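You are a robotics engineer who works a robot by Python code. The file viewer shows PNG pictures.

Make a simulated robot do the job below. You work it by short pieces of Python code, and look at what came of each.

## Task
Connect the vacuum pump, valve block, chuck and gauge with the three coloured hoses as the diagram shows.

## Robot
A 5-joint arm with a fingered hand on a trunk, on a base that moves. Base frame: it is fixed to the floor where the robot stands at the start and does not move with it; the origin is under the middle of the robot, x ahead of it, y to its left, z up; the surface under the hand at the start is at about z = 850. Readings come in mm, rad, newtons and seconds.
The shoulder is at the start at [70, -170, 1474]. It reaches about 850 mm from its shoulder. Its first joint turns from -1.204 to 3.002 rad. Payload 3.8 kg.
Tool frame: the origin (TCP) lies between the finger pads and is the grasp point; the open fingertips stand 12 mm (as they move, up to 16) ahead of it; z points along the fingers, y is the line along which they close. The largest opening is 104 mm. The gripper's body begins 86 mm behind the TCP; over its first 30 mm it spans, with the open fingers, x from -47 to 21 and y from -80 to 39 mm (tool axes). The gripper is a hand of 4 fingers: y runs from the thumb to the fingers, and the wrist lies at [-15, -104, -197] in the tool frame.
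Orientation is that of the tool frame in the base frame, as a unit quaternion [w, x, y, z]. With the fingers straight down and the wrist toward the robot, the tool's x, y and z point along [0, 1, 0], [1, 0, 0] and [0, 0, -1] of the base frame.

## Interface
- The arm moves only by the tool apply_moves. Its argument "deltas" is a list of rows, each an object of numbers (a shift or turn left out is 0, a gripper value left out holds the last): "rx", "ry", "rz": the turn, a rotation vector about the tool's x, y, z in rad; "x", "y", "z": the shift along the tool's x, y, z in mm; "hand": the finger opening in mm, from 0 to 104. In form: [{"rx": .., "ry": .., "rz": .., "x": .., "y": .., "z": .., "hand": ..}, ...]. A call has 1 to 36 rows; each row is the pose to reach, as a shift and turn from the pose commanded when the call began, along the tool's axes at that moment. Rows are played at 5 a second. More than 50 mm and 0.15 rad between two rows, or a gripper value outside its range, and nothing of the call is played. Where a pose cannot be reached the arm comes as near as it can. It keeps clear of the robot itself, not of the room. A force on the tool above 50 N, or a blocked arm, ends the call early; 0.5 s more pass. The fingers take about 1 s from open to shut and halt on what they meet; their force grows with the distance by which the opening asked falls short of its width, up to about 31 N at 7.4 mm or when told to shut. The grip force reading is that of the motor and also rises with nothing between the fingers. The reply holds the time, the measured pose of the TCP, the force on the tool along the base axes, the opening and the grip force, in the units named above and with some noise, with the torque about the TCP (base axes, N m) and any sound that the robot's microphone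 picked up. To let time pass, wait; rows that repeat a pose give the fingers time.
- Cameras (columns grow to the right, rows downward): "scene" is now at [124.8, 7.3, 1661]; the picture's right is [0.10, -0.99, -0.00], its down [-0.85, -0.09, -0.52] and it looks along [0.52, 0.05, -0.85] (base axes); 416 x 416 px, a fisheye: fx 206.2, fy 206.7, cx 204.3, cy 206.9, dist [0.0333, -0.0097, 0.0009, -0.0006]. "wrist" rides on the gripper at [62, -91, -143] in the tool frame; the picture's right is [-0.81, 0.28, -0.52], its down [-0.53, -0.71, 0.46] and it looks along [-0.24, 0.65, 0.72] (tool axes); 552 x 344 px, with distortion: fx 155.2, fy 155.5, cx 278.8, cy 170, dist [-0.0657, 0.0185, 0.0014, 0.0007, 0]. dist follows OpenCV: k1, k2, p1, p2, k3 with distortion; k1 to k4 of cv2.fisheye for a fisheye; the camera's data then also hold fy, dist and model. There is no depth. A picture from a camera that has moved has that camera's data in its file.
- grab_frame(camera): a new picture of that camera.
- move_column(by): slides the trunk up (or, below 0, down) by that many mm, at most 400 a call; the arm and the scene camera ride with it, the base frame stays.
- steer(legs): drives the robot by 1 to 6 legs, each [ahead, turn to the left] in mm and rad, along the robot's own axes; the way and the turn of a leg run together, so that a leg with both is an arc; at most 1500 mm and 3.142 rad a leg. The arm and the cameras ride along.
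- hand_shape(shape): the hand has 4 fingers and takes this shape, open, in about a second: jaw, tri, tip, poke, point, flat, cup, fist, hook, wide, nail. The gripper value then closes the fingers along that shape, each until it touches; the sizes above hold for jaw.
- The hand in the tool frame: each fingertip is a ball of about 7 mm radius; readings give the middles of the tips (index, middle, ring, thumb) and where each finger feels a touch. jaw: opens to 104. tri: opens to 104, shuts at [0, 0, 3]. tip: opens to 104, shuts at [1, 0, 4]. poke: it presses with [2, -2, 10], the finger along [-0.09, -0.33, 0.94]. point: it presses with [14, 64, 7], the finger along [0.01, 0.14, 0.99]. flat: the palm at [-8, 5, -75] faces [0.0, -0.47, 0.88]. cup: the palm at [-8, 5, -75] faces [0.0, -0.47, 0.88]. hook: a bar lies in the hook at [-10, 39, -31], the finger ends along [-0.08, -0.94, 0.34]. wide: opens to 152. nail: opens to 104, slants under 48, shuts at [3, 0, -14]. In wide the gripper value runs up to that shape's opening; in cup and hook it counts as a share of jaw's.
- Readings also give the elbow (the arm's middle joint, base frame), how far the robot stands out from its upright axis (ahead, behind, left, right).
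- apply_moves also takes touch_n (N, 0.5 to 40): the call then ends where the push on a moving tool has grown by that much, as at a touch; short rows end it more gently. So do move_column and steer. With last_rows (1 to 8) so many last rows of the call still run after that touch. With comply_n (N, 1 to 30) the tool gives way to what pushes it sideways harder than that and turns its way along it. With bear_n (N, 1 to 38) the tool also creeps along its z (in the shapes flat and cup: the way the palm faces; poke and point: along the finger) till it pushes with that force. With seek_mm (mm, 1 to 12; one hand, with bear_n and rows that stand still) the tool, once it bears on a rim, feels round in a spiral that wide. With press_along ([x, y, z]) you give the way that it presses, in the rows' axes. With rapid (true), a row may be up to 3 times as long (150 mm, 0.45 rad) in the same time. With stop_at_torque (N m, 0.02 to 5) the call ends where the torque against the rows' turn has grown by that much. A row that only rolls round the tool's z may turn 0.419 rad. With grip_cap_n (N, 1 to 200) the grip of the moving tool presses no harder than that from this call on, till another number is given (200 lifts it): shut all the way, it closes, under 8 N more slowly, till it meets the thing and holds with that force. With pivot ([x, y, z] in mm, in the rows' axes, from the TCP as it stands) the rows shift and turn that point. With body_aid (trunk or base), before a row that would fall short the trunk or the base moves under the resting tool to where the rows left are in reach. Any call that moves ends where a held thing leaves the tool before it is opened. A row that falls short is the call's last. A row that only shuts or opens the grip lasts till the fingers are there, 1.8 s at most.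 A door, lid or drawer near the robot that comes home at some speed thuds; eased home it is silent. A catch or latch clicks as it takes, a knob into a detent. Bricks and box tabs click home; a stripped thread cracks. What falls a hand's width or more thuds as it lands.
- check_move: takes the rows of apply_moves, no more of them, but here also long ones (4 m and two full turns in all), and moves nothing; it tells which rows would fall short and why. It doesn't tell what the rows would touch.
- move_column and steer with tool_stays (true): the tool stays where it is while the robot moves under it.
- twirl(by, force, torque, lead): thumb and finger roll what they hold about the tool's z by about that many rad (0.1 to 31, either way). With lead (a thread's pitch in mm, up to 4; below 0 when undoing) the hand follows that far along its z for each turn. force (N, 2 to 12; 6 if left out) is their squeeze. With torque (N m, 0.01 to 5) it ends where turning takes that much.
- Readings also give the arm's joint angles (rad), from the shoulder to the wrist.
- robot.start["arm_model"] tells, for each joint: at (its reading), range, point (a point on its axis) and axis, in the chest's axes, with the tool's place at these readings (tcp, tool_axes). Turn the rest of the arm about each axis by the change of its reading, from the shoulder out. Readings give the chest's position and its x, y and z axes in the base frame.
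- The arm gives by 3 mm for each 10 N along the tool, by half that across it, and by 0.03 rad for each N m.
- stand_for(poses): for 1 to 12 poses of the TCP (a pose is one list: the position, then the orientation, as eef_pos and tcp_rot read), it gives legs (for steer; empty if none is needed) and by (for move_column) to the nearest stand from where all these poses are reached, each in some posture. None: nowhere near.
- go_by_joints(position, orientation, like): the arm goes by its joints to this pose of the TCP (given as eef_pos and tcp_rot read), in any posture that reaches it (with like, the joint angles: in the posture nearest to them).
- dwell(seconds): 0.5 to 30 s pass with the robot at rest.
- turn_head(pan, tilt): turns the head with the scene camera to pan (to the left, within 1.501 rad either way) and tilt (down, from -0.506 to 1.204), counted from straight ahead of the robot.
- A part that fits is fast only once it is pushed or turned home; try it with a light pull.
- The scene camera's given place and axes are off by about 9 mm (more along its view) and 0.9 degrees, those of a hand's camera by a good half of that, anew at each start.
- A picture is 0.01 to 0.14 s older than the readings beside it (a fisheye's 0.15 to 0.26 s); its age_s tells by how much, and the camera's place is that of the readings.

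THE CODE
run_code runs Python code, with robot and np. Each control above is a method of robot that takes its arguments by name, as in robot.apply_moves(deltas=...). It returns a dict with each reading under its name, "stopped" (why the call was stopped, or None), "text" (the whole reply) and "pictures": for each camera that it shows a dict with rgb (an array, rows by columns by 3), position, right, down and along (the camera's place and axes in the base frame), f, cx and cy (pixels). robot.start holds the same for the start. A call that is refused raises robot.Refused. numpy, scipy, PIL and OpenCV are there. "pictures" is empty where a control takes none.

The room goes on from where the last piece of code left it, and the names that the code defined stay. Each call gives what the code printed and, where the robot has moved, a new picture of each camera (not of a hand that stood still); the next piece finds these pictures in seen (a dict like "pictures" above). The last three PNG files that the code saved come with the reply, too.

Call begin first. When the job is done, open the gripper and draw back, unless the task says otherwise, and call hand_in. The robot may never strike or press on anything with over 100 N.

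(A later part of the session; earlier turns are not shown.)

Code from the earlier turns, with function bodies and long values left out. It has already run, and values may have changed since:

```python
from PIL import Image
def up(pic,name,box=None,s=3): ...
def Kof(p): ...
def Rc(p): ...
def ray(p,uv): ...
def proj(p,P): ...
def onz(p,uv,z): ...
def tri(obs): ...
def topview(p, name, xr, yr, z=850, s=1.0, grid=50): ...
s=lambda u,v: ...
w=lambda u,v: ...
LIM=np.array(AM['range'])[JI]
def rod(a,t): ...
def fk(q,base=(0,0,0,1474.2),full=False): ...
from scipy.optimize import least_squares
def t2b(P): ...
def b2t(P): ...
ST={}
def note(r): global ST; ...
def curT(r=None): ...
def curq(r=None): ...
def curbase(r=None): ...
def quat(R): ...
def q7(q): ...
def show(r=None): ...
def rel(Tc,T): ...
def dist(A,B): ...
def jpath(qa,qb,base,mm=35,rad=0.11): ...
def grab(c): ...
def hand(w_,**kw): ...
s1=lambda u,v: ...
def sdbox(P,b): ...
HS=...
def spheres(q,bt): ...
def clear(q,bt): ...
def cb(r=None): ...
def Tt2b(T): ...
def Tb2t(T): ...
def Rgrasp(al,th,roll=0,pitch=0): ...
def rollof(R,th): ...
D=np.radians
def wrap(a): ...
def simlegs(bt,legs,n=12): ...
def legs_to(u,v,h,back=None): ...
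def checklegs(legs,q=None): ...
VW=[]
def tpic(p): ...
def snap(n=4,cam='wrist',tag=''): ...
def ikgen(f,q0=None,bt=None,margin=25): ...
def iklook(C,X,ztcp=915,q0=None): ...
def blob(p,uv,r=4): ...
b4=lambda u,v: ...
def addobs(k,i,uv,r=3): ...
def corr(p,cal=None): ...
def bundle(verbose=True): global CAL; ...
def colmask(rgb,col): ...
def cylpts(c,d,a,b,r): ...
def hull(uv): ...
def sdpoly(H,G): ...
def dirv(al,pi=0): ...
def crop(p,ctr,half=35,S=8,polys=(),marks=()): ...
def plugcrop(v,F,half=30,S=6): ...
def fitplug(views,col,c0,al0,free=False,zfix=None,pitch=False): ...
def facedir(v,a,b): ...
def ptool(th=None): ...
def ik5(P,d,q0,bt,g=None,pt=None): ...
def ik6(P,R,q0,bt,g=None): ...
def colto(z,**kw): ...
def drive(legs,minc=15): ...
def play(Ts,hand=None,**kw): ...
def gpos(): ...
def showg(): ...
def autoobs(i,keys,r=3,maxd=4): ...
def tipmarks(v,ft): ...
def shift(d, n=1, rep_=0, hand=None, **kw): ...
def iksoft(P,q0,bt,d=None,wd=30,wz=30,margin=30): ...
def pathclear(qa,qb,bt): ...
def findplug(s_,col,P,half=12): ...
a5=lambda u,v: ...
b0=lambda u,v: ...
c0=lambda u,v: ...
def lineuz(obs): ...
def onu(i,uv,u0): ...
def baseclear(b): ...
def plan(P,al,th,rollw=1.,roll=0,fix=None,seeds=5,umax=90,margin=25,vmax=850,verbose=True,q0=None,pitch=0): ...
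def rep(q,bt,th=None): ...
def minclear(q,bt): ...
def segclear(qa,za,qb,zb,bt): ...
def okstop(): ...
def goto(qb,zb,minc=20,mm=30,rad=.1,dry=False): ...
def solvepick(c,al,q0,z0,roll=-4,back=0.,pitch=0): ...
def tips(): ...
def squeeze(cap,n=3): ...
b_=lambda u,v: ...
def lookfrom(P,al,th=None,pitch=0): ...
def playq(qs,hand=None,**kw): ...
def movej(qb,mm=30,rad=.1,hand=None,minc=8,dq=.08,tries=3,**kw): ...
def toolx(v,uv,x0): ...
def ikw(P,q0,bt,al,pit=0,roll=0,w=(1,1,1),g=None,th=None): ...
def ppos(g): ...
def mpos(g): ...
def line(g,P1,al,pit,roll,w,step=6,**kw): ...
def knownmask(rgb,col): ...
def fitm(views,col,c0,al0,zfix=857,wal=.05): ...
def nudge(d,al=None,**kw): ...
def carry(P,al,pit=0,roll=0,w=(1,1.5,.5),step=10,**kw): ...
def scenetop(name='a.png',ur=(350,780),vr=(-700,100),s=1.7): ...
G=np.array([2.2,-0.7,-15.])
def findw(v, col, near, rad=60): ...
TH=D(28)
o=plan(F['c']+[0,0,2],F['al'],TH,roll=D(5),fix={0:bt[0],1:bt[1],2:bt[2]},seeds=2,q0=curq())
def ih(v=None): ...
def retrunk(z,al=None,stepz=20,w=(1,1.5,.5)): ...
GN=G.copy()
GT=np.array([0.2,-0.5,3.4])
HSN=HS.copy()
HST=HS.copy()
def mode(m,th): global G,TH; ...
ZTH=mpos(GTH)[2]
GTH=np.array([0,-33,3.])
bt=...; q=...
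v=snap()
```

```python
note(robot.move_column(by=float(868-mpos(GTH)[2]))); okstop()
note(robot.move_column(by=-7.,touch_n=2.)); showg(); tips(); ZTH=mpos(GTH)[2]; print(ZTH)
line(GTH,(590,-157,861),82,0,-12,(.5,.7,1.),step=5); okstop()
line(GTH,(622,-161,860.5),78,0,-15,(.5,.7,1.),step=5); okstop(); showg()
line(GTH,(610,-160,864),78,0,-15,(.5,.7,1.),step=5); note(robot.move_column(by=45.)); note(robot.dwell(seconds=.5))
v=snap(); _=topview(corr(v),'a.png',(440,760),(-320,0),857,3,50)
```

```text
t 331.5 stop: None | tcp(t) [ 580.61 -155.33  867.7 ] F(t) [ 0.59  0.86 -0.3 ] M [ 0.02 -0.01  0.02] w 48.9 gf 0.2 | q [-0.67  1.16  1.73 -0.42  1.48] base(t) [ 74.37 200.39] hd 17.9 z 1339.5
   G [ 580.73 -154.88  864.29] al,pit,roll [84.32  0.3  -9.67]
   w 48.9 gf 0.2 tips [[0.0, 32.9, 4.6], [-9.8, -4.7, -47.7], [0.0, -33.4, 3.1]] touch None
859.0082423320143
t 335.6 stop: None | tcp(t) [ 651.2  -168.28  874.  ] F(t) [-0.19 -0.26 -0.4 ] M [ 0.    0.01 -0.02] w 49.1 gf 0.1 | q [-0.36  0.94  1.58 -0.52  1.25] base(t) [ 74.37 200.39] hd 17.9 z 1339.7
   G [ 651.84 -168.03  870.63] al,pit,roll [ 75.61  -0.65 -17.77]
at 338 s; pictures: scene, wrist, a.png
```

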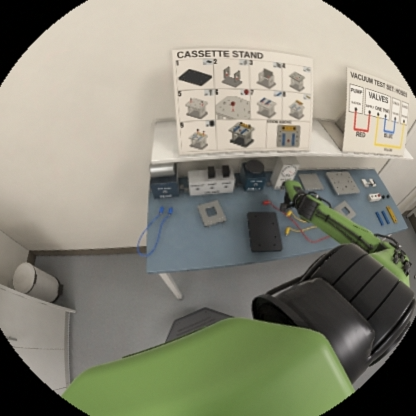

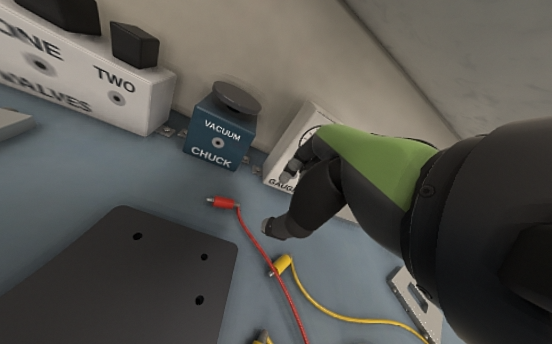

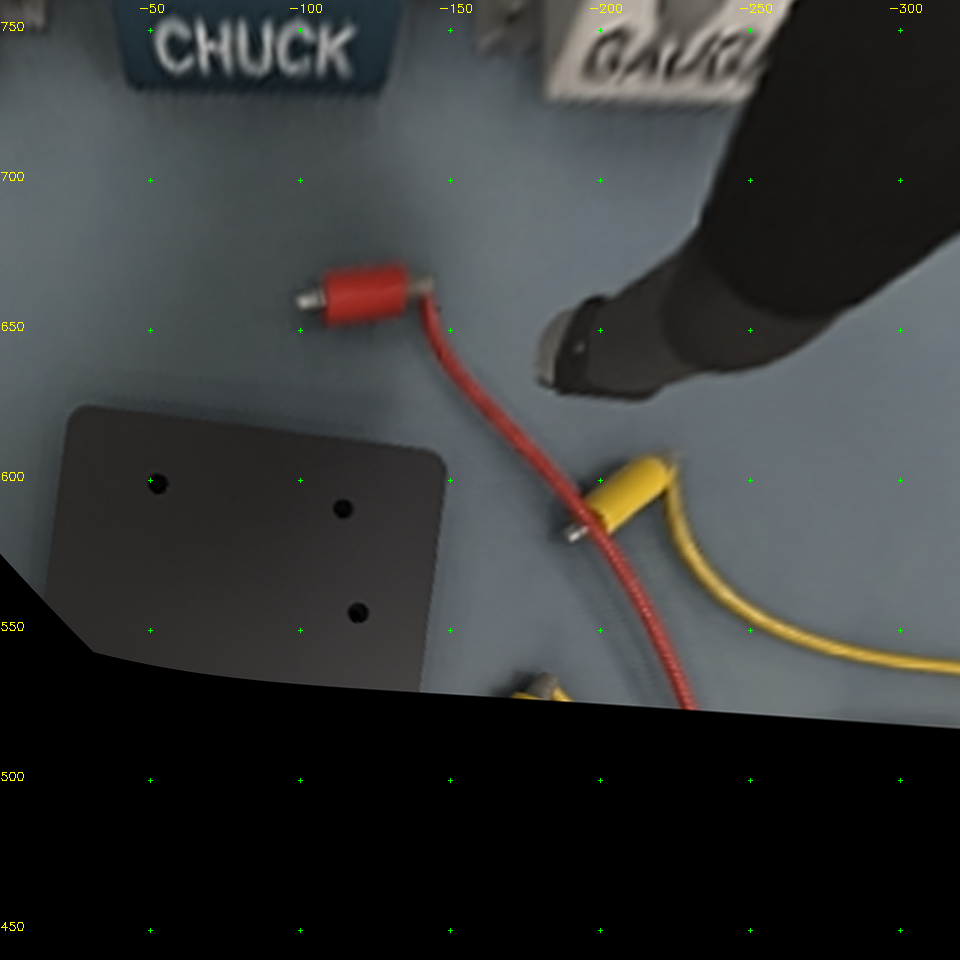

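```python
def planfix(P,al,roll=0,rollw=1.,seeds=3,q0=None,verbose=True,**kw):
    bt=cb(); return plan(P,al,TH,roll=D(roll),rollw=rollw,fix={0:bt[0],1:bt[1],2:bt[2]},seeds=seeds,q0=curq() if q0 is None else q0,verbose=verbose,**kw)
def lookplug(col,c,al,zs=850,back=45,q0=None):
    c=np.r_[c[:2],zs+7.]; o=planfix(c+[0,0,2],al,q0=q0); assert o[0][0]<25,o[0][0]
    qg,bt=o[0][1],cb(); bt[3]=o[0][2][3]
    ql=ikw(c+[0,0,2]-back*dirv(al),qg,bt,np.degrees(al),0,0,w=(1,1,.5)); goto(ql,bt[3]+42); note(robot.dwell(seconds=.5)); v=snap(tag='look')
    f=findw(v,col,c); print('found',[(a[0].round(),round(a[1]),a[2]) for a in f])
    a=f[0][1]; a=a if abs(wrap(D(a)-al))<np.pi/2 else a-180
    F=fitm([v],col,f[0][0],D(a),zfix=zs+7,wal=.01); print(F,np.degrees(F['al'])); F.update(col=col,zs=zs,qg=qg,zg=bt[3],v=v); return F
def hover(F,back=1.,roll=0,off=(0,0,0),h=17):
    qg,zg=solvepick(F['c']+[0,0,2]+off,F['al'],F['qg'],F['zg'],roll=roll,back=back)
    goto(qg,zg+38,minc=10,mm=20); note(robot.move_column(by=float(F['zs']+9+h-gpos()[2]))); okstop(); note(robot.dwell(seconds=.5)); v=snap(tag='hover')
    F2=fitm([v],F['col'],F['c'],F['al'],zfix=F['zs']+7,wal=.5); d=F2['c']+off-back*dirv(F2['al'])-gpos(); d[2]=0; print('hover fit',F2['c'],np.degrees(F2['al']).round(1),F2['rms'],'d',d)
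    Image.fromarray(np.hstack([plugcrop(F['v'],F,40,7),plugcrop(v,F2,40,7)])).save('a.png'); F['d']=d; F['c2']=F2['c']; return F
def grasp(F,cap=5,cap2=14,lift=10):
    d=F['d']
    if 1.2<np.linalg.norm(d)<8: nudge(d,step=3,minc=-5)
    note(robot.move_column(by=float(F['zs']+15-gpos()[2]),touch_n=3.)); 
    if not ST['stopped']: note(robot.move_column(by=-11.,touch_n=2.5))
    showg(); tips(); A=[ih()]
    assert gpos()[2]<F['zs']+12,'stopped high'
    NT=[float(-np.sin(TH)),0.,float(np.cos(TH))]
    note(robot.apply_moves(deltas=[{'hand':0.}]*4,grip_cap_n=cap,bear_n=3,press_along=NT)); tips(); A.append(ih())
    note(robot.move_column(by=float(lift))); okstop()
    squeeze(cap2,3); okstop(); showg(); A.append(ih()); Image.fromarray(np.hstack(A)).save('b.png')
line(GTH,(560,-200,915),75,0,-10,(.5,.7,1.)); mode('nail',28); hand(24)
FB=lookplug('red',np.array([460,-517,857.]),D(-40),q0=np.array([0.1,.8,1.,-1,2.2])); FB=hover(FB)
```

```text
c108.2 q [ 0.13  0.87  0.3  -0.75  2.44] base 74 198 17 z1382 al,pit,roll [-39.92   0.53  -6.44] {'table': 2}
Traceback (most recent call last):
  File "code73", line 28, in <module>
    FB=lookplug('red',np.array([460,-517,857.]),D(-40),q0=np.array([0.1,.8,1.,-1,2.2])); FB=hover(FB)
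  File "code73", line 5, in lookplug
    c=np.r_[c[:2],zs+7.]; o=planfix(c+[0,0,2],al,q0=q0); assert o[0][0]<25,o[0][0]
                                                                ^^^^^^^^^^
AssertionError: 108.20150620308763
at 344 s; pictures: scene, wrist
```

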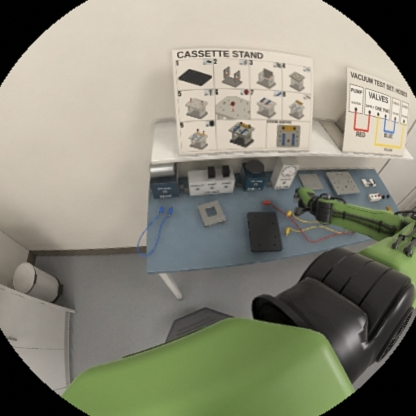

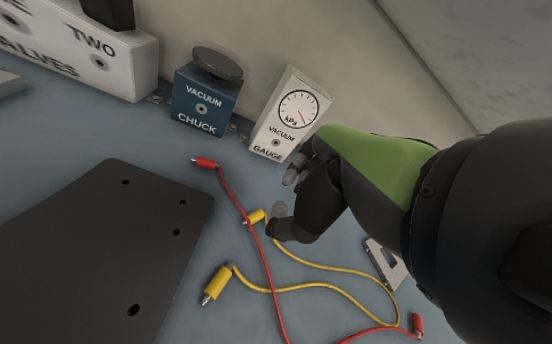

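```python
v=snap(); f=findw(v,'red',np.array([460,-517,857.])); print(f)
F=fitm([v],'red',f[0][0],D(-40),wal=.01); print(F,np.degrees(F['al']))
vv=[x for x in VW if x['cam']=='wrist' and abs(x['T'][1,3]+316)<3 and abs(x['T'][2,3]-899)<3][-1]
F=fitm([vv],'red',F['c'],F['al'],wal=.01); print(F,np.degrees(F['al']))
bt=cb()
for h in [0,10,25,35]:
    print(h); plan(F['c']+[0,0,2],F['al'],TH,fix={0:bt[0],1:bt[1],2:D(h)},seeds=2,q0=[0.1,.8,1.,-1,2.2])
Image.fromarray(np.hstack([plugcrop(v,F,40,7),plugcrop(vv,F,40,7)])).save('a.png')
```

```text
[(array([ 462.72, -525.26,  857.  ]), np.float64(103.8222534237773), 575.25)]
{'c': array([ 458.93, -520.76,  857.  ]), 'al': -0.6556180441595961, 'L': 25.0, 'r': 7.0, 'pitch': 0.0, 'rms': 0.314} -37.56414690296649
{'c': array([ 459.27, -520.34,  857.  ]), 'al': -0.6647187912111615, 'L': 25.0, 'r': 7.0, 'pitch': 0.0, 'rms': 0.264} -38.085581299437315
0
  c1.4 q [ 0.25  0.82  0.79 -1.04  2.19] base 75 201 -0 z1331 al,pit,roll [-38.09   0.    -0.03] {'table': 6}
10
  c10.4 q [ 0.22  0.84  0.4  -0.76  2.31] base 74 200 10 z1380 al,pit,roll [-38.09   0.13  -1.88] {'table': 5}
25
  c328.5 q [ 0.02  0.89  0.2  -0.68  2.53] base 75 196 24 z1380 al,pit,roll [-37.75   1.01 -11.1 ] {'table': -1}
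35
  c898.8 q [-0.08  0.88  0.04 -0.63  2.64] base 75 192 32 z1366 al,pit,roll [-37.08   1.68 -17.63] {'table': -5}
at 344 s; pictures: a.png
```

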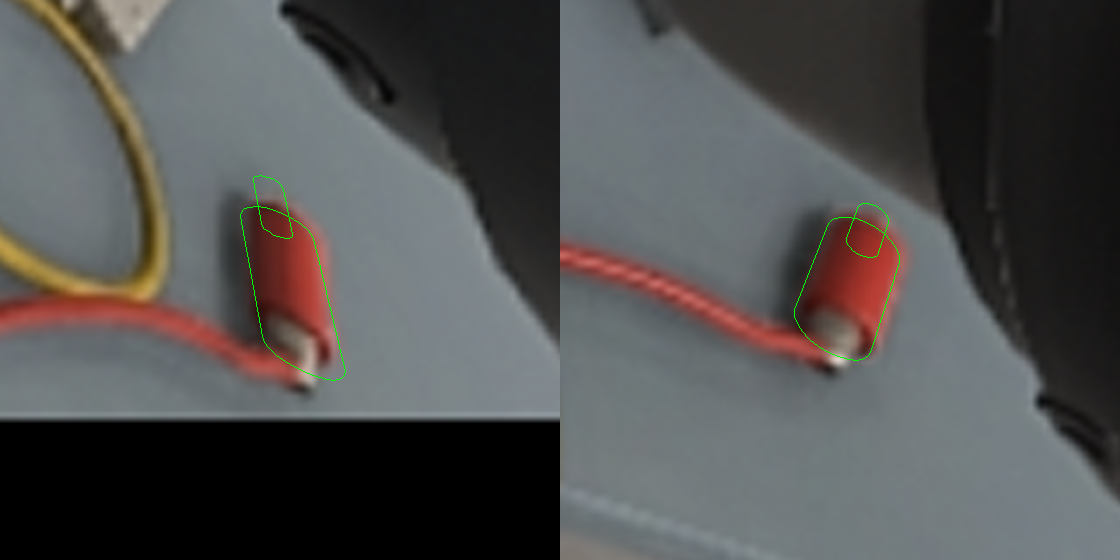

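```python
note(robot.move_column(by=15.)); assert drive([[0,-cb()[2]]]); okstop(); showg()
note(robot.turn_head(pan=-0.2,tilt=1.05))
FB=lookplug('red',F['c'],F['al'],q0=np.array([0.25,.82,.79,-1.04,2.19])); FB=hover(FB)
_=topview(corr(FB['v']),'c.png',(380,600),(-600,-300),856,3,50)
```

```text
t 346.9 stop: None | tcp(t) [ 441.43 -344.4   937.7 ] F(t) [0.62 0.96 0.2 ] M [-0.02 -0.02  0.01] w 24.3 gf 0.1 | q [-0.71  1.26  1.66 -0.47  1.69] base(t) [ 74.78 201.  ] hd 0.2 z 1401.2
   G [ 439.55 -341.66  952.51] al,pit,roll [ 52.95 -24.16  -9.9 ]
  c1.4 q [ 0.25  0.82  0.78 -1.03  2.19] base 75 201 0 z1333 al,pit,roll [-38.09   0.    -0.03] {'table': 6}
goto: clearance 46, 2 steps
found [(array([ 463., -521.,  857.]), 125, 379.0)]
{'c': array([ 463.31, -520.93,  857.  ]), 'al': -0.9320646143729222, 'L': 25.0, 'r': 7.0, 'pitch': 0.0, 'rms': 0.145} -53.40336863705705
  q [ 0.35  0.86  0.89 -1.4   2.29] z 1265 G [ 462.71 -520.12  859.  ] al,pit,roll [-53.4   0.    0. ] {'table': 5}
goto: clearance 43, 2 steps
hover fit [ 461.68 -519.2   857.  ] -53.2 0.231 d [0.77 0.63 0.  ]
at 358 s; pictures: scene, wrist, a.png, c.png
```

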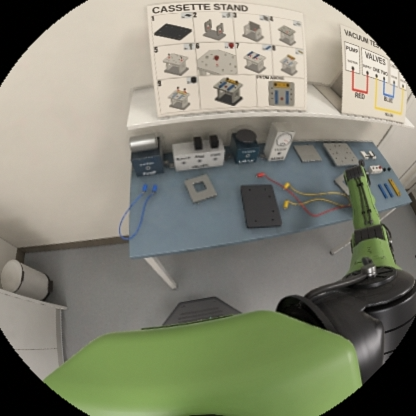

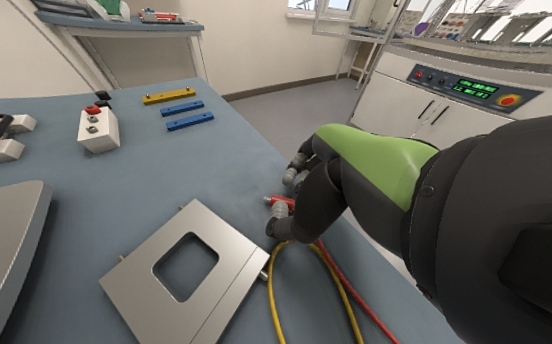

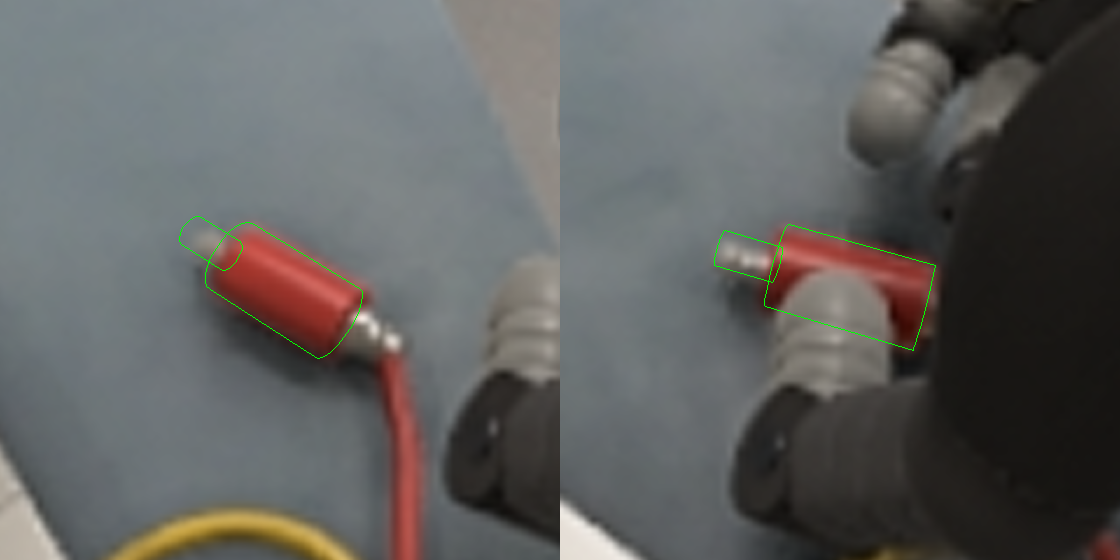

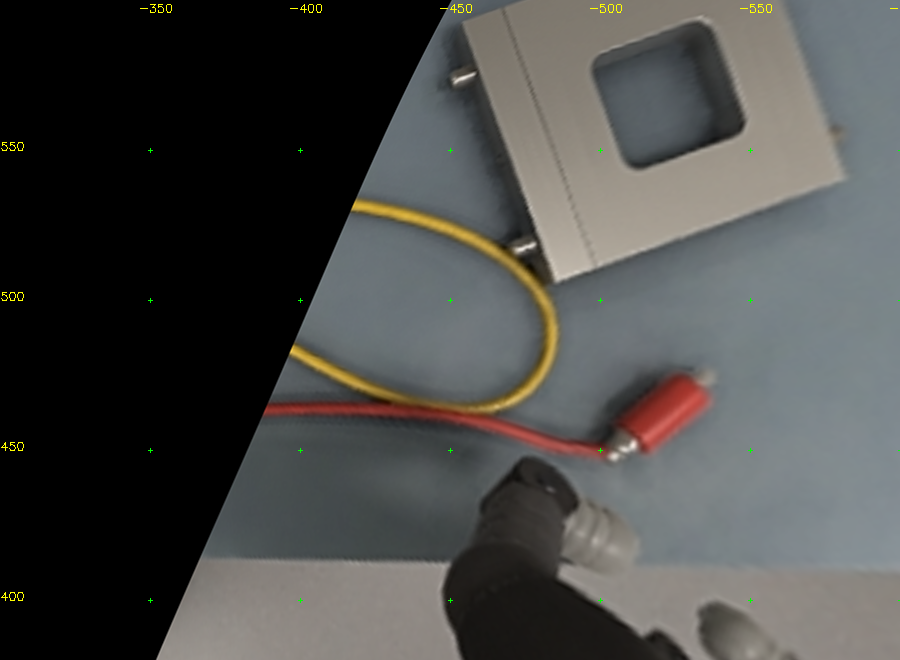

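```python
grasp(FB)
```

```text
t 360.4 stop: the force on the tool changed by as much as was asked; the commanded pose is now the measured one | tcp(t) [ 462.36 -524.45  843.1 ] F(t) [-0.14  0.88  0.6 ] M [-0.01 -0.01  0.02] w 24.4 gf 0.1 | q [ 0.35  0.86  0.89 -1.4   2.29] base(t) [ 73.13 201.42] hd 0.2 z 1264.6
   G [ 459.92 -519.95  857.39] al,pit,roll [-53.27  -0.11  -0.15]
   w 24.4 gf 0.1 tips [[2.0, 18.7, -14.2], [-9.8, -4.7, -47.7], [2.0, -19.7, -15.6]] touch [None, None, None, [-1.9, -22.3, -8.2]]
   w 8.5 gf 5.1 tips [[4.6, 7.4, -12.8], [-9.2, -4.3, -56.4], [2.7, -16.1, -14.8]] touch [[2.0, 4.8, -11.9], None, None, [3.3, -10.2, -13.9]]
   w 6.6 gf 6.3 tips [[2.7, 8.6, -13.2], [-9.2, -2.9, -57.0], [3.0, -14.8, -14.9]] touch [[3.3, 3.6, -13.2], None, None, [2.0, -8.7, -13.9]]
t 364.1 stop: None | tcp(t) [ 463.78 -523.96  852.2 ] F(t) [-0.25 -0.45  0.  ] M [-0.01  0.   -0.01] w 6.6 gf 6.3 | q [ 0.35  0.85  0.88 -1.39  2.29] base(t) [ 73.89 200.86] hd 0.2 z 1275.3
   G [ 461.3  -519.46  866.48] al,pit,roll [-53.24  -0.04  -0.01]
at 364 s; pictures: scene, wrist, b.png
```

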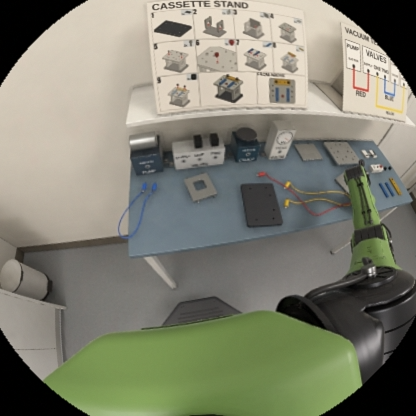

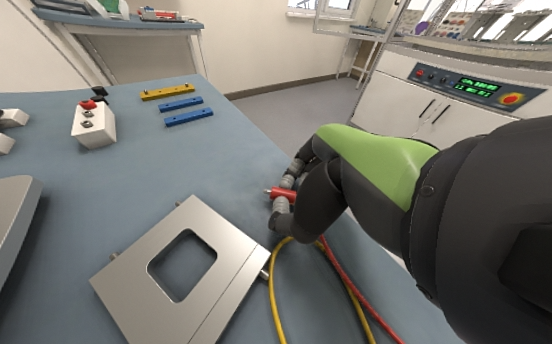

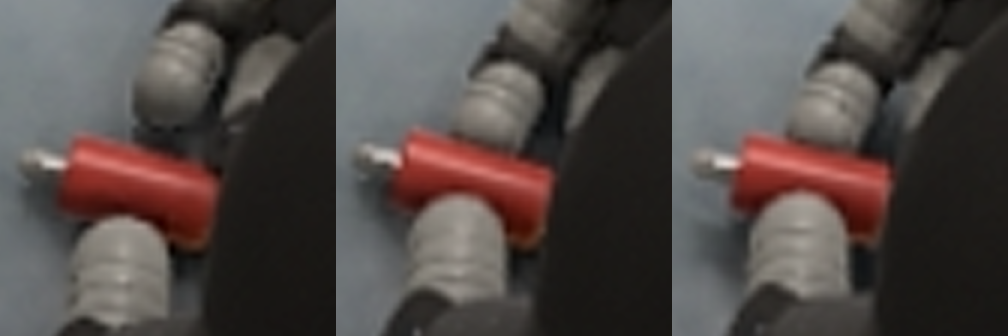

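```python
note(robot.move_column(by=35.)); okstop()
bt=cb(); q=curq()
WP=[((540,-440,905),-25),((620,-320,905),5),((665,-225,890),25)]
for P,al in WP: q=ikw(P,q,bt,al,0,0,w=(.7,1.5,.7)); rep(q,bt)
A=[]
for P,al in WP: carry(P,al,w=(.7,1.5,.7),step=12); A.append(ih())
Image.fromarray(np.hstack(A)).save('a.png'); _=scenetop('b.png',(340,760),(-620,60),1.9)
```

```text
q [ 0.22  0.8   1.23 -1.3   2.06] z 1310 G [ 540. -440.  905.] al,pit,roll [-25.4    0.04  -0.97] {'table': 52}
  q [ 0.21  0.66  1.42 -1.15  1.68] z 1310 G [ 620. -320.  905.] al,pit,roll [ 4.22  0.   -1.4 ] {'table': 51}
  q [ 0.25  0.5   1.44 -1.02  1.37] z 1310 G [ 665. -225.  890.] al,pit,roll [23.06 -0.11 -2.53] {'table': 36, 'gauge': 50}
t 367.7 stop: None | tcp(t) [ 543.65 -442.81  891.8 ] F(t) [-0.34 -0.42  0.1 ] M [0.01 0.02 0.02] w 6.4 gf 6.4 | q [ 0.21  0.8   1.23 -1.3   2.06] base(t) [ 73.65 200.1 ] hd 0.2 z 1309.6
   G [ 539.45 -439.76  906.06] al,pit,roll [-25.53   0.03  -0.98]
   w 6.4 gf 6.4 tips [[2.7, 8.6, -13.2], [-8.7, -3.0, -57.8], [1.0, -13.5, -14.8]] touch [[1.6, 4.9, -12.0], None, None, [1.9, -10.0, -12.4]]
t 370.8 stop: None | tcp(t) [ 625.78 -320.84  891.9 ] F(t) [ 0.07 -0.44 -0.3 ] M [ 0.02 -0.01  0.  ] w 6.4 gf 6.6 | q [ 0.21  0.66  1.42 -1.15  1.68] base(t) [ 75.   200.72] hd 0.2 z 1310.4
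   G [ 620.68 -320.14  906.18] al,pit,roll [ 4.34 -0.25 -1.52]
   w 6.4 gf 6.6 tips [[2.7, 8.6, -13.2], [-8.7, -3.0, -57.8], [1.0, -13.5, -14.8]] touch [[2.7, 4.1, -13.1], None, None, [2.1, -9.3, -13.3]]
t 372.9 stop: None | tcp(t) [ 669.25 -224.47  876.7 ] F(t) [ 0.34  0.73 -0.5 ] M [0.04 0.02 0.01] w 6.4 gf 6.2 | q [ 0.24  0.5   1.45 -1.02  1.39] base(t) [ 74.72 200.81] hd 0.2 z 1310.4
   G [ 664.02 -225.24  890.92] al,pit,roll [22.84  0.1  -2.5 ]
   w 6.4 gf 6.2 tips [[2.7, 8.6, -13.2], [-8.7, -3.0, -57.8], [1.0, -13.5, -14.8]] touch [[3.3, 3.0, -13.0], None, None, [1.7, -8.6, -12.4]]
at 373 s; pictures: scene, wrist, a.png, b.png
```

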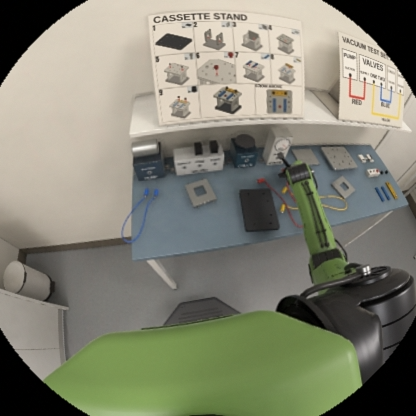

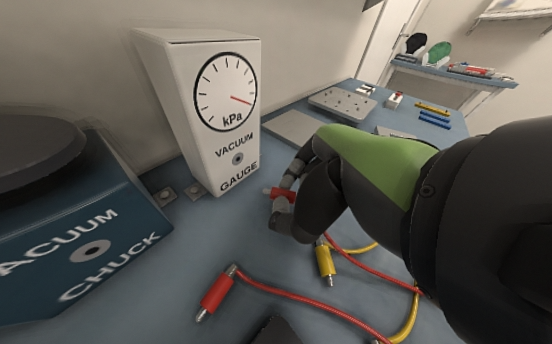

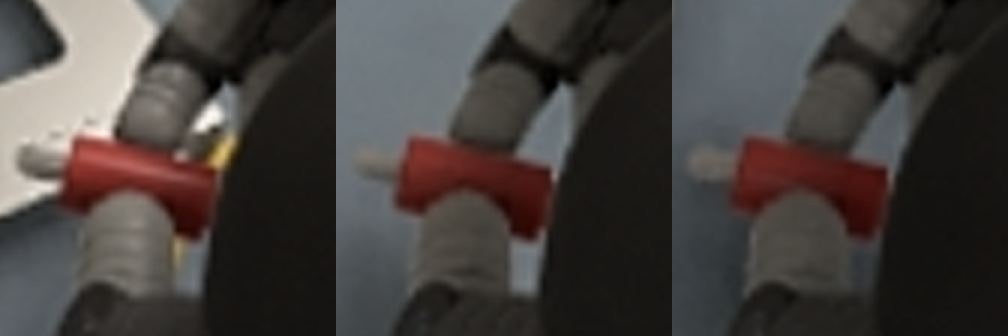

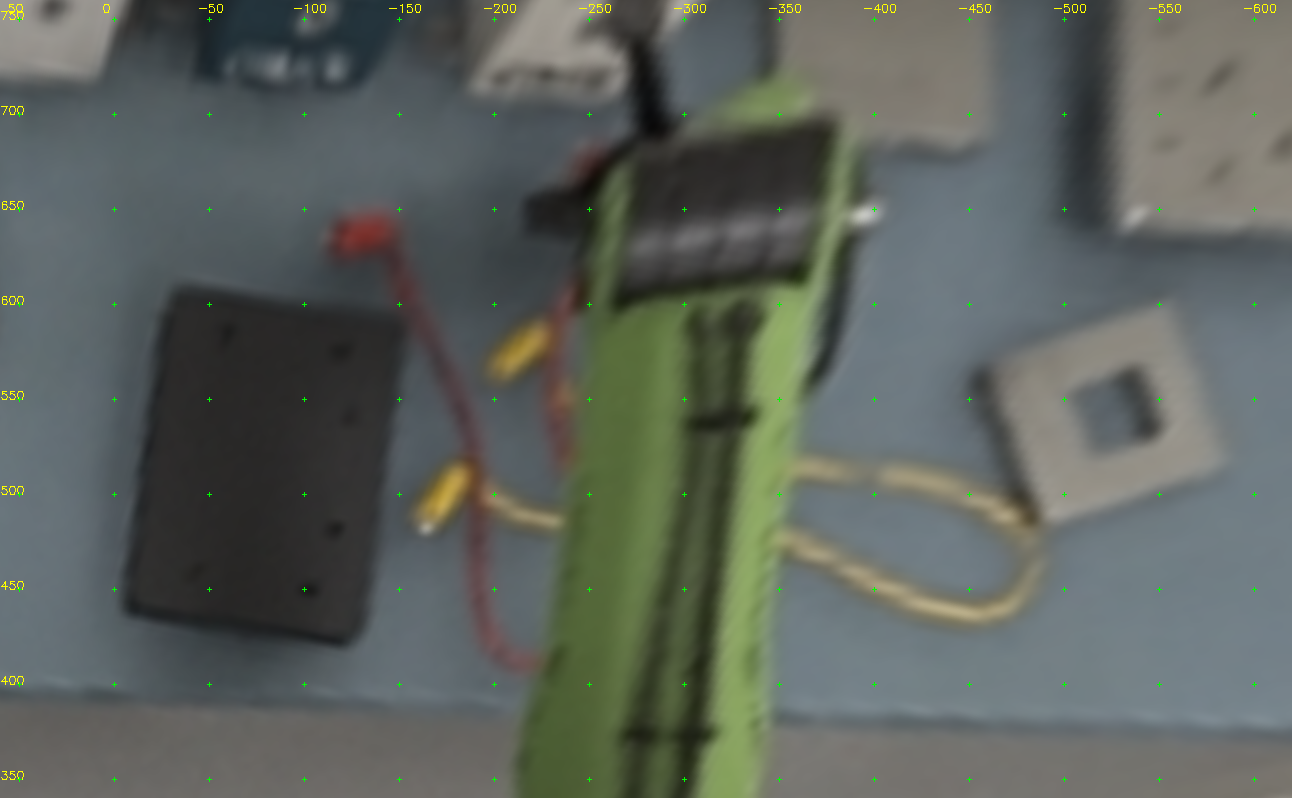

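```python
def putdown(zs=850,up_=45):
    dz=zs+17-gpos()[2]
    if dz<-2: note(robot.move_column(by=float(dz),touch_n=4.))
    if dz>=-2 or not ST['stopped']: note(robot.move_column(by=-11.,touch_n=2.))
    showg(); tips(); hand(24); note(robot.move_column(by=float(up_))); okstop()
putdown()
FA=lookplug('red',np.array([659,-123,857.]),D(97),q0=np.array([-.7,1.4,1.5,-.1,1.9]))
Image.fromarray(plugcrop(FA['v'],FA,60,6)).save('a.png'); _=topview(corr(FA['v']),'c.png',(500,760),(-260,0),857,3,50)
```

```text
t 376.4 stop: the force on the tool changed by as much as was asked; the commanded pose is now the measured one | tcp(t) [ 668.79 -223.27  844.8 ] F(t) [0.13 0.07 1.  ] M [-0.01  0.    0.02] w 6.7 gf 6.4 | q [ 0.24  0.5   1.45 -1.02  1.39] base(t) [ 74.85 200.24] hd 0.2 z 1280.5
   G [ 663.56 -224.07  859.02] al,pit,roll [22.76  0.15 -2.37]
   w 6.7 gf 6.4 tips [[2.7, 8.6, -13.2], [-8.7, -3.0, -57.8], [1.0, -13.5, -14.8]] touch [[3.6, 5.6, -12.6], None, None, [1.8, -9.4, -13.8]]
  c1306.6 q [-0.76  2.04  1.62  0.34  2.38] base 92 204 7 z1136 al,pit,roll [95.84 -2.04  4.36] {'table': 18, 'inst': 39, 'gauge': 36, 'disc': 45}
Traceback (most recent call last):
  File "code78", line 8, in <module>
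    FA=lookplug('red',np.array([659,-123,857.]),D(97),q0=np.array([-.7,1.4,1.5,-.1,1.9]))
  File "code73", line 5, in lookplug
    c=np.r_[c[:2],zs+7.]; o=planfix(c+[0,0,2],al,q0=q0); assert o[0][0]<25,o[0][0]
                                                                ^^^^^^^^^^
AssertionError: 1306.6475776353816
at 379 s; pictures: scene, wrist
```

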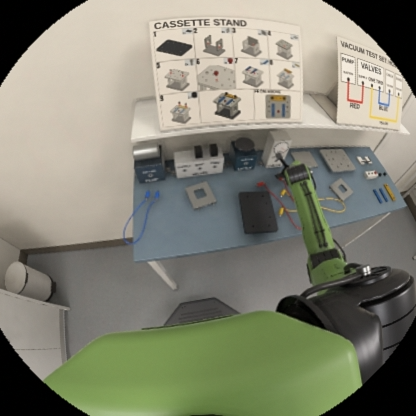

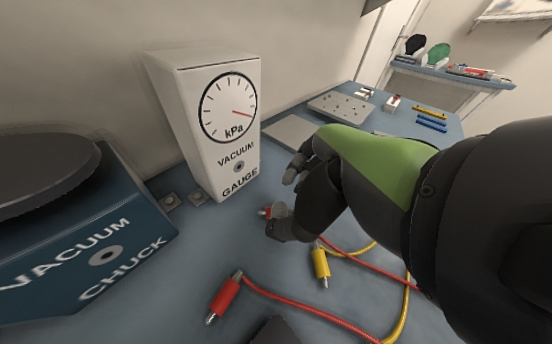

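```python
v=snap(); F=fitm([v],'red',np.array([659,-123,857.]),D(100),wal=.01); print(F,np.degrees(F['al']))
bt=cb()
for h in [18,28,38]:
    print(h); plan(F['c']+[0,0,2],F['al'],TH,fix={0:bt[0],1:bt[1],2:D(h)},seeds=2,q0=[-.7,1.4,1.5,-.1,1.9])
```

```text
{'c': array([ 649.95, -125.52,  857.  ]), 'al': 1.7103953763662545, 'L': 25.0, 'r': 7.0, 'pitch': 0.0, 'rms': 0.11} 97.99843636447638
18
  c0.1 q [-0.78  1.71  1.45  0.39  2.16] base 74 201 18 z1189 al,pit,roll [98. -0. -0.] {'table': 5, 'inst': 29, 'gauge': 27, 'disc': 36}
28
  c0.3 q [-0.81  1.43  1.27  0.45  2.  ] base 74 201 28 z1267 al,pit,roll [98. -0. -0.] {'table': 5, 'inst': 29, 'gauge': 27, 'disc': 36}
38
  c0.9 q [-0.79  1.19  1.01  0.58  1.89] base 74 201 38 z1327 al,pit,roll [98.   -0.    0.01] {'table': 5, 'inst': 29, 'gauge': 27, 'disc': 36}
at 379 s; pictures: none, as the robot has not moved
```

```python
note(robot.move_column(by=20.)); 
q=ikw((520,-330,930),curq(),cb(),45,0,0,w=(.3,.5,.5)); rep(q,cb()); assert movej(q); okstop()
mode('tip',20); hand(26)
assert drive([[0,D(30)-cb()[2]]]); okstop(); showg()
note(robot.turn_head(pan=-0.55,tilt=1.05))
o=planfix(F['c']+[0,0,2],F['al'],q0=[-.8,1.4,1.3,.4,2.]); q=o[0][1]; bt=cb(); bt[3]=o[0][2][3]
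for P,al in [((640,-110,884),98),((595,-40,886),100),((540,70,884),110),((510,190,864),115)]:
    q=ikw(P,q,bt,al,0,0,w=(.3,1.5,1)); rep(q,bt)
```

```text
q [-0.45  1.08  1.56 -0.34  1.96] z 1346 G [ 520. -330.  930.] al,pit,roll [ 38.28   4.65 -10.43] {}
NOT MOVED base {'table': 69, 'shelf': 71, 'wall': 83, 'inst': 0, 'gauge': 20, 'lever': 70, 'disc': -20, 'pump': 266, 'motor': 274, 'brk': 275, 'leg': 52, 'cab': 665, 'edge': 65}
Traceback (most recent call last):
  File "code80", line 5, in <module>
    assert drive([[0,D(30)-cb()[2]]]); okstop(); showg()
           ~~~~~^^^^^^^^^^^^^^^^^^^^^
AssertionError
at 385 s; pictures: scene, wrist
```

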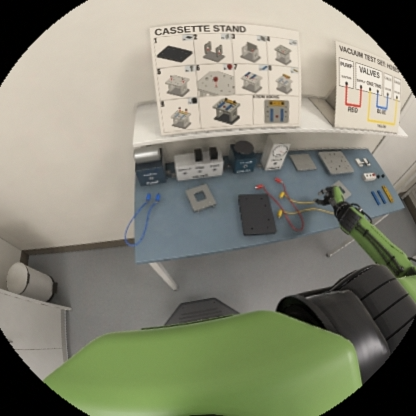

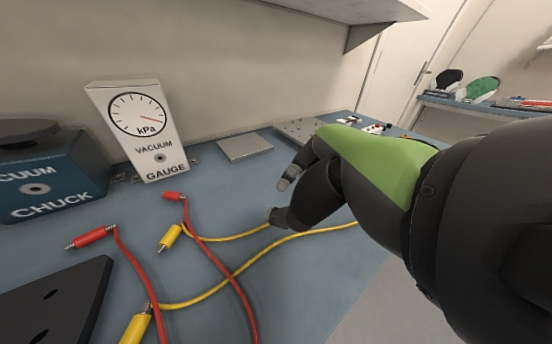

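```python
def tuck(z=945,ahead=380,right=300):
    bt=cb(); h=bt[2]; P=np.r_[bt[:2]+ahead*np.array([np.cos(h),np.sin(h)])+right*np.array([np.sin(h),-np.cos(h)]),z]
    q=ikw(P,curq(),bt,np.degrees(h)+50,0,0,w=(.15,.4,.4)); rep(q,bt)
    assert movej(q,minc=12); okstop()
tuck()
assert drive([[0,D(30)-cb()[2]]]); okstop(); showg()
note(robot.turn_head(pan=-0.55,tilt=1.05))
o=planfix(F['c']+[0,0,2],F['al'],q0=[-.8,1.4,1.3,.4,2.]); q=o[0][1]; bt=cb(); bt[3]=o[0][2][3]
for P,al in [((640,-110,884),98),((595,-40,886),100),((540,70,884),110),((510,190,864),115)]:
    q=ikw(P,q,bt,al,0,0,w=(.3,1.5,1)); rep(q,bt)
```

```text
q [-1.07  2.14  2.18 -0.58  2.7 ] z 1346 G [454.89 -98.69 945.  ] al,pit,roll [66.21 -3.92 13.37] {}
SHORT ["out of reach, approached as far as the arm can: row 9 (row 9: the arm can't take that pose from this posture; short by 12.0 mm and 0.017 rad)"]
t 392.0 stop: None | tcp(t) [553.97 127.78 948.8 ] F(t) [-0.28 -0.23  0.2 ] M [ 0.03 -0.02  0.01] w 27.3 gf 0.0 | q [-1.07  2.13  2.18 -0.58  2.7 ] base(t) [ 74.46 200.68] hd 29.8 z 1347.1
   G [552.66 128.81 945.79] al,pit,roll [95.59 -3.72 13.13]
  c0.3 q [-0.85  1.41  1.3   0.3   1.92] base 74 200 30 z1311 al,pit,roll [98. -0. -0.] {'table': 21, 'inst': 29, 'gauge': 27, 'disc': 35}
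  q [-0.9   1.51  1.25  0.55  1.81] z 1311 G [ 640. -110.  884.] al,pit,roll [114.32   0.92   0.79] {'table': 46, 'shelf': 48, 'inst': 23, 'gauge': 37, 'disc': 29}
  q [-0.96  1.59  1.43  0.6   1.63] z 1311 G [595. -40. 886.] al,pit,roll [133.38   2.28   0.22] {'table': 47, 'shelf': 50}
  q [-0.95  1.62  1.88  0.11  1.66] z 1311 G [540.    70.   883.99] al,pit,roll [132.2    1.21   0.98] {'table': 46}
  q [-0.46  0.35  2.27 -1.08  0.96] z 1311 G [510. 190. 864.] al,pit,roll [86.72 -0.73 -2.96] {'table': 24}
at 393 s; pictures: scene, wrist
```

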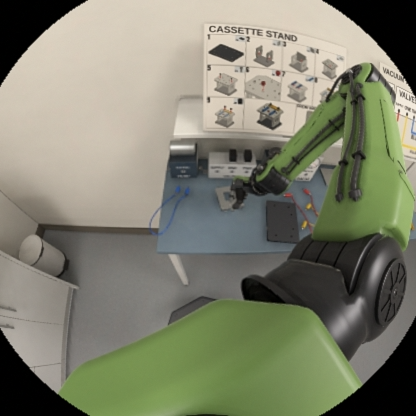

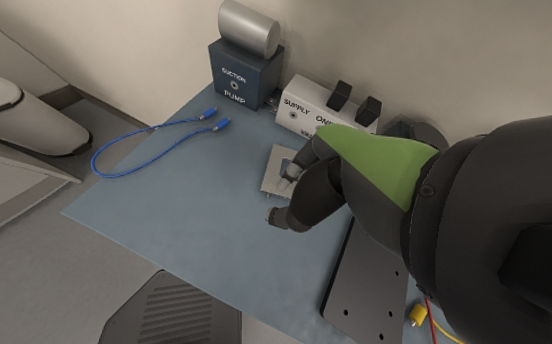

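```python
def ikw(P,q0,bt,al,pit=0,roll=0,w=(1,1,1),g=None,th=None,wq=.5):
    g=G if g is None else g; th=TH if th is None else th; P=np.array(P,float); tg=np.array([al,pit,roll],float)
    def res(dq):
        q=q0+dq; T=fk(q,bt); e=(rollof(T[:3,:3],th)-tg+180)%360-180
        return np.r_[(T[:3,:3]@g+T[:3,3]-P)*20,e*np.array(w),np.maximum(LIM[:,0]+[.12,.2,.3,.25,.35]-q,0)*1500,np.maximum(q-LIM[:,1]+[.1,.2,.2,.25,.35],0)*1500,dq*wq]
    return q0+least_squares(res,np.zeros(5),max_nfev=80).x
def mkpath(q,bt,WP,w=(.5,1.5,1),step=15,wq=60,dq=.07,g=None):
    g=G if g is None else g; qs=[]
    for P1,al in WP:
        T=fk(q,bt); P0=T[:3,:3]@g+T[:3,3]; a0=rollof(T[:3,:3],TH); P1=np.array(P1,float); n=max(1,int(np.ceil(np.linalg.norm(P1-P0)/step)))
        for k in range(1,n+1):
            a=a0+((np.array([al,0,0])-a0+180)%360-180)*k/n; q2=ikw(P0+(P1-P0)*k/n,q,bt,*a,w=w,g=g,wq=wq)
            m=int(np.ceil(np.abs(q2-q).max()/dq)); qs+=[q+(q2-q)*j/m for j in range(1,m+1)]; q=q2
        rep(q,bt)
    print('rows',len(qs),'min clearance %.0f'%min(minclear(x,bt) for x in qs)); return qs
WP=[((643,-118,884),100),((595,-40,886),110),((545,70,884),120),((520,160,882),120),((515,185,863),120)]
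_=mkpath(o[0][1],bt,WP,step=24)
FA=lookplug('red',F['c'],F['al'],q0=o[0][1]); FA=hover(FA,roll=1)
```

```text
q [-0.91  1.52  1.23  0.54  1.91] z 1311 G [ 643.01 -118.    883.99] al,pit,roll [109.04   2.38   3.09] {'table': 46, 'shelf': 46, 'inst': 24, 'gauge': 28, 'disc': 32}
  q [-0.96  1.59  1.42  0.58  1.75] z 1311 G [595.01 -40.   885.99] al,pit,roll [127.26   5.61   2.86] {'table': 48, 'shelf': 51}
  q [-0.92  1.54  1.86  0.13  1.64] z 1311 G [544.99  69.98 884.02] al,pit,roll [129.57   2.65  -1.95] {'table': 44}
  q [-0.69  0.8   2.11 -0.28  1.24] z 1311 G [519.99 159.97 882.02] al,pit,roll [108.57   8.61 -18.05] {'table': 33}
  q [-0.62  0.52  2.13 -0.43  1.03] z 1311 G [515.   184.98 863.01] al,pit,roll [100.68   7.78 -17.82] {'table': 14}
rows 34 min clearance 14
  c0.3 q [-0.85  1.41  1.3   0.3   1.92] base 74 200 30 z1311 al,pit,roll [98. -0. -0.] {'table': 21, 'inst': 29, 'gauge': 27, 'disc': 35}
Traceback (most recent call last):
  File "code82", line 19, in <module>
    FA=lookplug('red',F['c'],F['al'],q0=o[0][1]); FA=hover(FA,roll=1)
  File "code73", line 7, in lookplug
    ql=ikw(c+[0,0,2]-back*dirv(al),qg,bt,np.degrees(al),0,0,w=(1,1,.5)); goto(ql,bt[3]+42); note(robot.dwell(seconds=.5)); v=snap(tag='look')
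                                                                         ~~~~^^^^^^^^^^^^^
  File "code37", line 21, in goto
    if best[0]<lim: raise RuntimeError('no clear way %.0f'%best[0])
                    ^^^^^^^^^^^^^^^^^^^^^^^^^^^^^^^^^^^^^^^^^^^^^^^
RuntimeError: no clear way -1
at 393 s; pictures: none, as the robot has not moved
```

```python
def runpath(WP,minc=8,**kw):
    pk={k:kw.pop(k) for k in ['w','step','wq','dq'] if k in kw}
    bt=cb(); qs=mkpath(curq(),bt,WP,**pk); assert min(minclear(x,bt) for x in qs)>minc
    r=playq(qs,**kw)
    if r is None: r=movej(qs[-1],dq=.05)
    assert r is not None; okstop()
runpath([((560,-60,935),100),((590,-160,925),95)],step=25,w=(1,1.5,1))
FA=lookplug('red',F['c'],F['al'],q0=o[0][1]); FA=hover(FA,roll=1)
bt=cb(); bt[3]=FA['zg']; WP=[((643,-118,882),100),((595,-40,885),110),((545,55,880),120),((535,75,863),120)]
_=mkpath(FA['qg'],bt,WP,step=24)
```

```text
q [-1.03  1.56  2.24 -1.34  2.35] z 1347 G [560.01 -59.97 934.97] al,pit,roll [ 59.12 -20.83 -11.34] {}
  q [-1.03  1.48  2.   -1.36  2.48] z 1347 G [ 590.02 -159.97  924.97] al,pit,roll [ 40.3  -18.97 -20.72] {}
rows 21 min clearance 79
  c0.3 q [-0.85  1.41  1.3   0.3   1.92] base 74 200 30 z1311 al,pit,roll [98. -0. -0.] {'table': 21, 'inst': 29, 'gauge': 27, 'disc': 35}
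goto: clearance 19, 2 steps
found [(array([ 650., -127.,  857.]), 95, 404.25)]
{'c': array([ 649.5 , -127.19,  857.  ]), 'al': 1.7084726411720315, 'L': 25.0, 'r': 7.0, 'pitch': 0.0, 'rms': 0.058} 97.88827175272613
  q [-0.87  1.43  1.3   0.31  1.95] z 1309 G [ 649.63 -128.18  859.  ] al,pit,roll [97.89  0.    1.  ] {'table': 21, 'inst': 29, 'gauge': 26, 'disc': 36}
goto: clearance 18, 2 steps
hover fit [ 648.96 -124.99  857.  ] 97.6 0.088 d [-0.91  2.18  0.  ]
  q [-0.91  1.51  1.23  0.53  1.91] z 1311 G [ 643.01 -118.    881.99] al,pit,roll [108.61   2.25   3.15] {'table': 44, 'shelf': 48, 'inst': 24, 'gauge': 28, 'disc': 32}
  q [-0.96  1.59  1.42  0.58  1.75] z 1311 G [595.01 -40.   884.99] al,pit,roll [127.18   5.64   2.94] {'table': 47, 'shelf': 52}
  q [-0.95  1.57  1.79  0.24  1.63] z 1311 G [545.    54.99 880.01] al,pit,roll [132.73   3.26  -0.62] {'table': 41}
  q [-0.86  1.28  1.92 -0.03  1.54] z 1311 G [534.99  74.98 863.03] al,pit,roll [118.8    3.43  -6.32] {'table': 21}
rows 22 min clearance 21
at 408 s; pictures: scene, wrist, a.png
```

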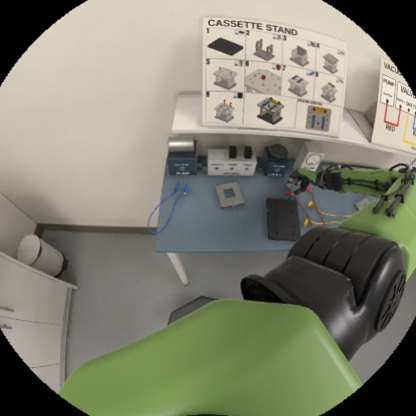

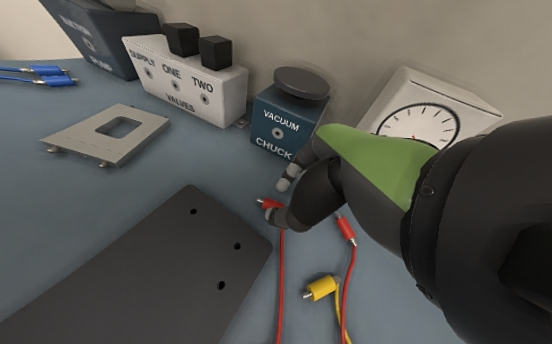

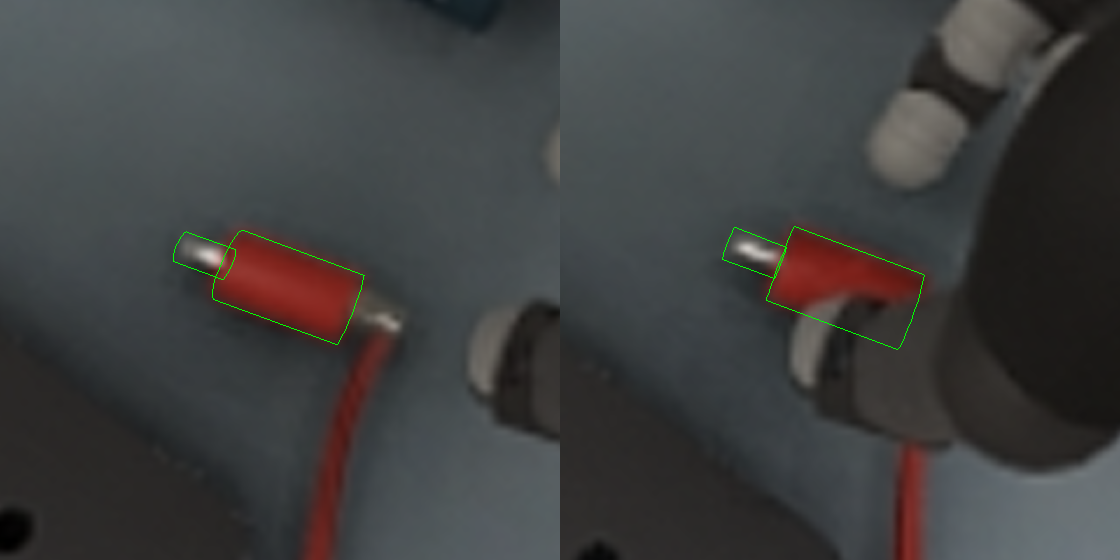

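```python
nudge(FA['d'],step=3,minc=-5)
note(robot.move_column(by=float(866-gpos()[2]),touch_n=3.)); okstop(); note(robot.move_column(by=-11.,touch_n=2.5)); showg(); tips(); assert gpos()[2]<863
qs=mkpath(curq(),cb(),WP,step=24)
NT=[float(-np.sin(TH)),0.,float(np.cos(TH))]
note(robot.apply_moves(deltas=[{'hand':0.}]*3,grip_cap_n=8,bear_n=3,press_along=NT)); tips()
r=playq(qs); showg(); tips()
if r is not None and not r['stopped']:
    note(robot.move_column(by=-4.,touch_n=2.)); hand(26); note(robot.move_column(by=45.))
_=scenetop('b.png',(340,780),(-420,420),1.6)
```

```text
t 411.0 stop: the force on the tool changed by as much as was asked; the commanded pose is now the measured one | tcp(t) [ 650.57 -127.59  862.4 ] F(t) [-0.65 -1.05  1.9 ] M [ 0.02 -0.05  0.  ] w 26.4 gf 0.0 | q [-0.87  1.44  1.3   0.31  1.95] base(t) [ 73.85 199.72] hd 29.8 z 1307.9
   G [ 649.82 -126.33  859.29] al,pit,roll [98.26  0.08  1.17]
   w 26.4 gf 0.0 tips [[-0.3, 18.5, 3.3], [-9.2, -4.4, -47.6], [-0.3, -20.2, 3.2]] touch [[-4.8, 19.9, 10.9], None, None, None]
  q [-0.92  1.53  1.23  0.54  1.93] z 1308 G [ 643.01 -118.    881.99] al,pit,roll [108.77   2.5    3.73] {'table': 45, 'shelf': 46, 'inst': 23, 'gauge': 28, 'disc': 31}
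  q [-0.96  1.6   1.42  0.59  1.76] z 1308 G [595.01 -40.   884.99] al,pit,roll [127.65   5.86   3.21] {'table': 47, 'shelf': 50, 'inst': 60}
  q [-0.95  1.59  1.79  0.25  1.64] z 1308 G [545.    54.99 880.01] al,pit,roll [133.48   3.33  -0.36] {'table': 41}
  q [-0.86  1.3   1.92 -0.03  1.55] z 1308 G [534.99  74.97 863.03] al,pit,roll [119.18   3.43  -6.18] {'table': 21}
rows 22 min clearance 21
   w 11.3 gf 3.8 tips [[1.4, 12.3, 4.5], [-8.7, -2.5, -54.3], [-0.1, -12.9, 2.4]] touch [[1.0, 6.2, 5.5], None, None, [0.4, -8.5, 3.7]]
t 418.1 stop: None | tcp(t) [535.6   74.85 866.7 ] F(t) [ 1.05 -0.33  0.5 ] M [ 0.04 -0.    0.01] w 11.3 gf 3.6 | q [-0.86  1.29  1.92 -0.02  1.54] base(t) [ 73.27 200.22] hd 29.8 z 1308.9
   G [534.72  76.13 863.63] al,pit,roll [119.35   3.56  -6.5 ]
   w 11.3 gf 3.6 tips [[1.4, 12.3, 4.5], [-9.0, -3.3, -54.2], [-0.1, -12.9, 2.4]] touch [[-0.2, 7.0, 5.0], None, None, [0.4, -7.0, 4.5]]
at 422 s; pictures: scene, wrist, b.png
```

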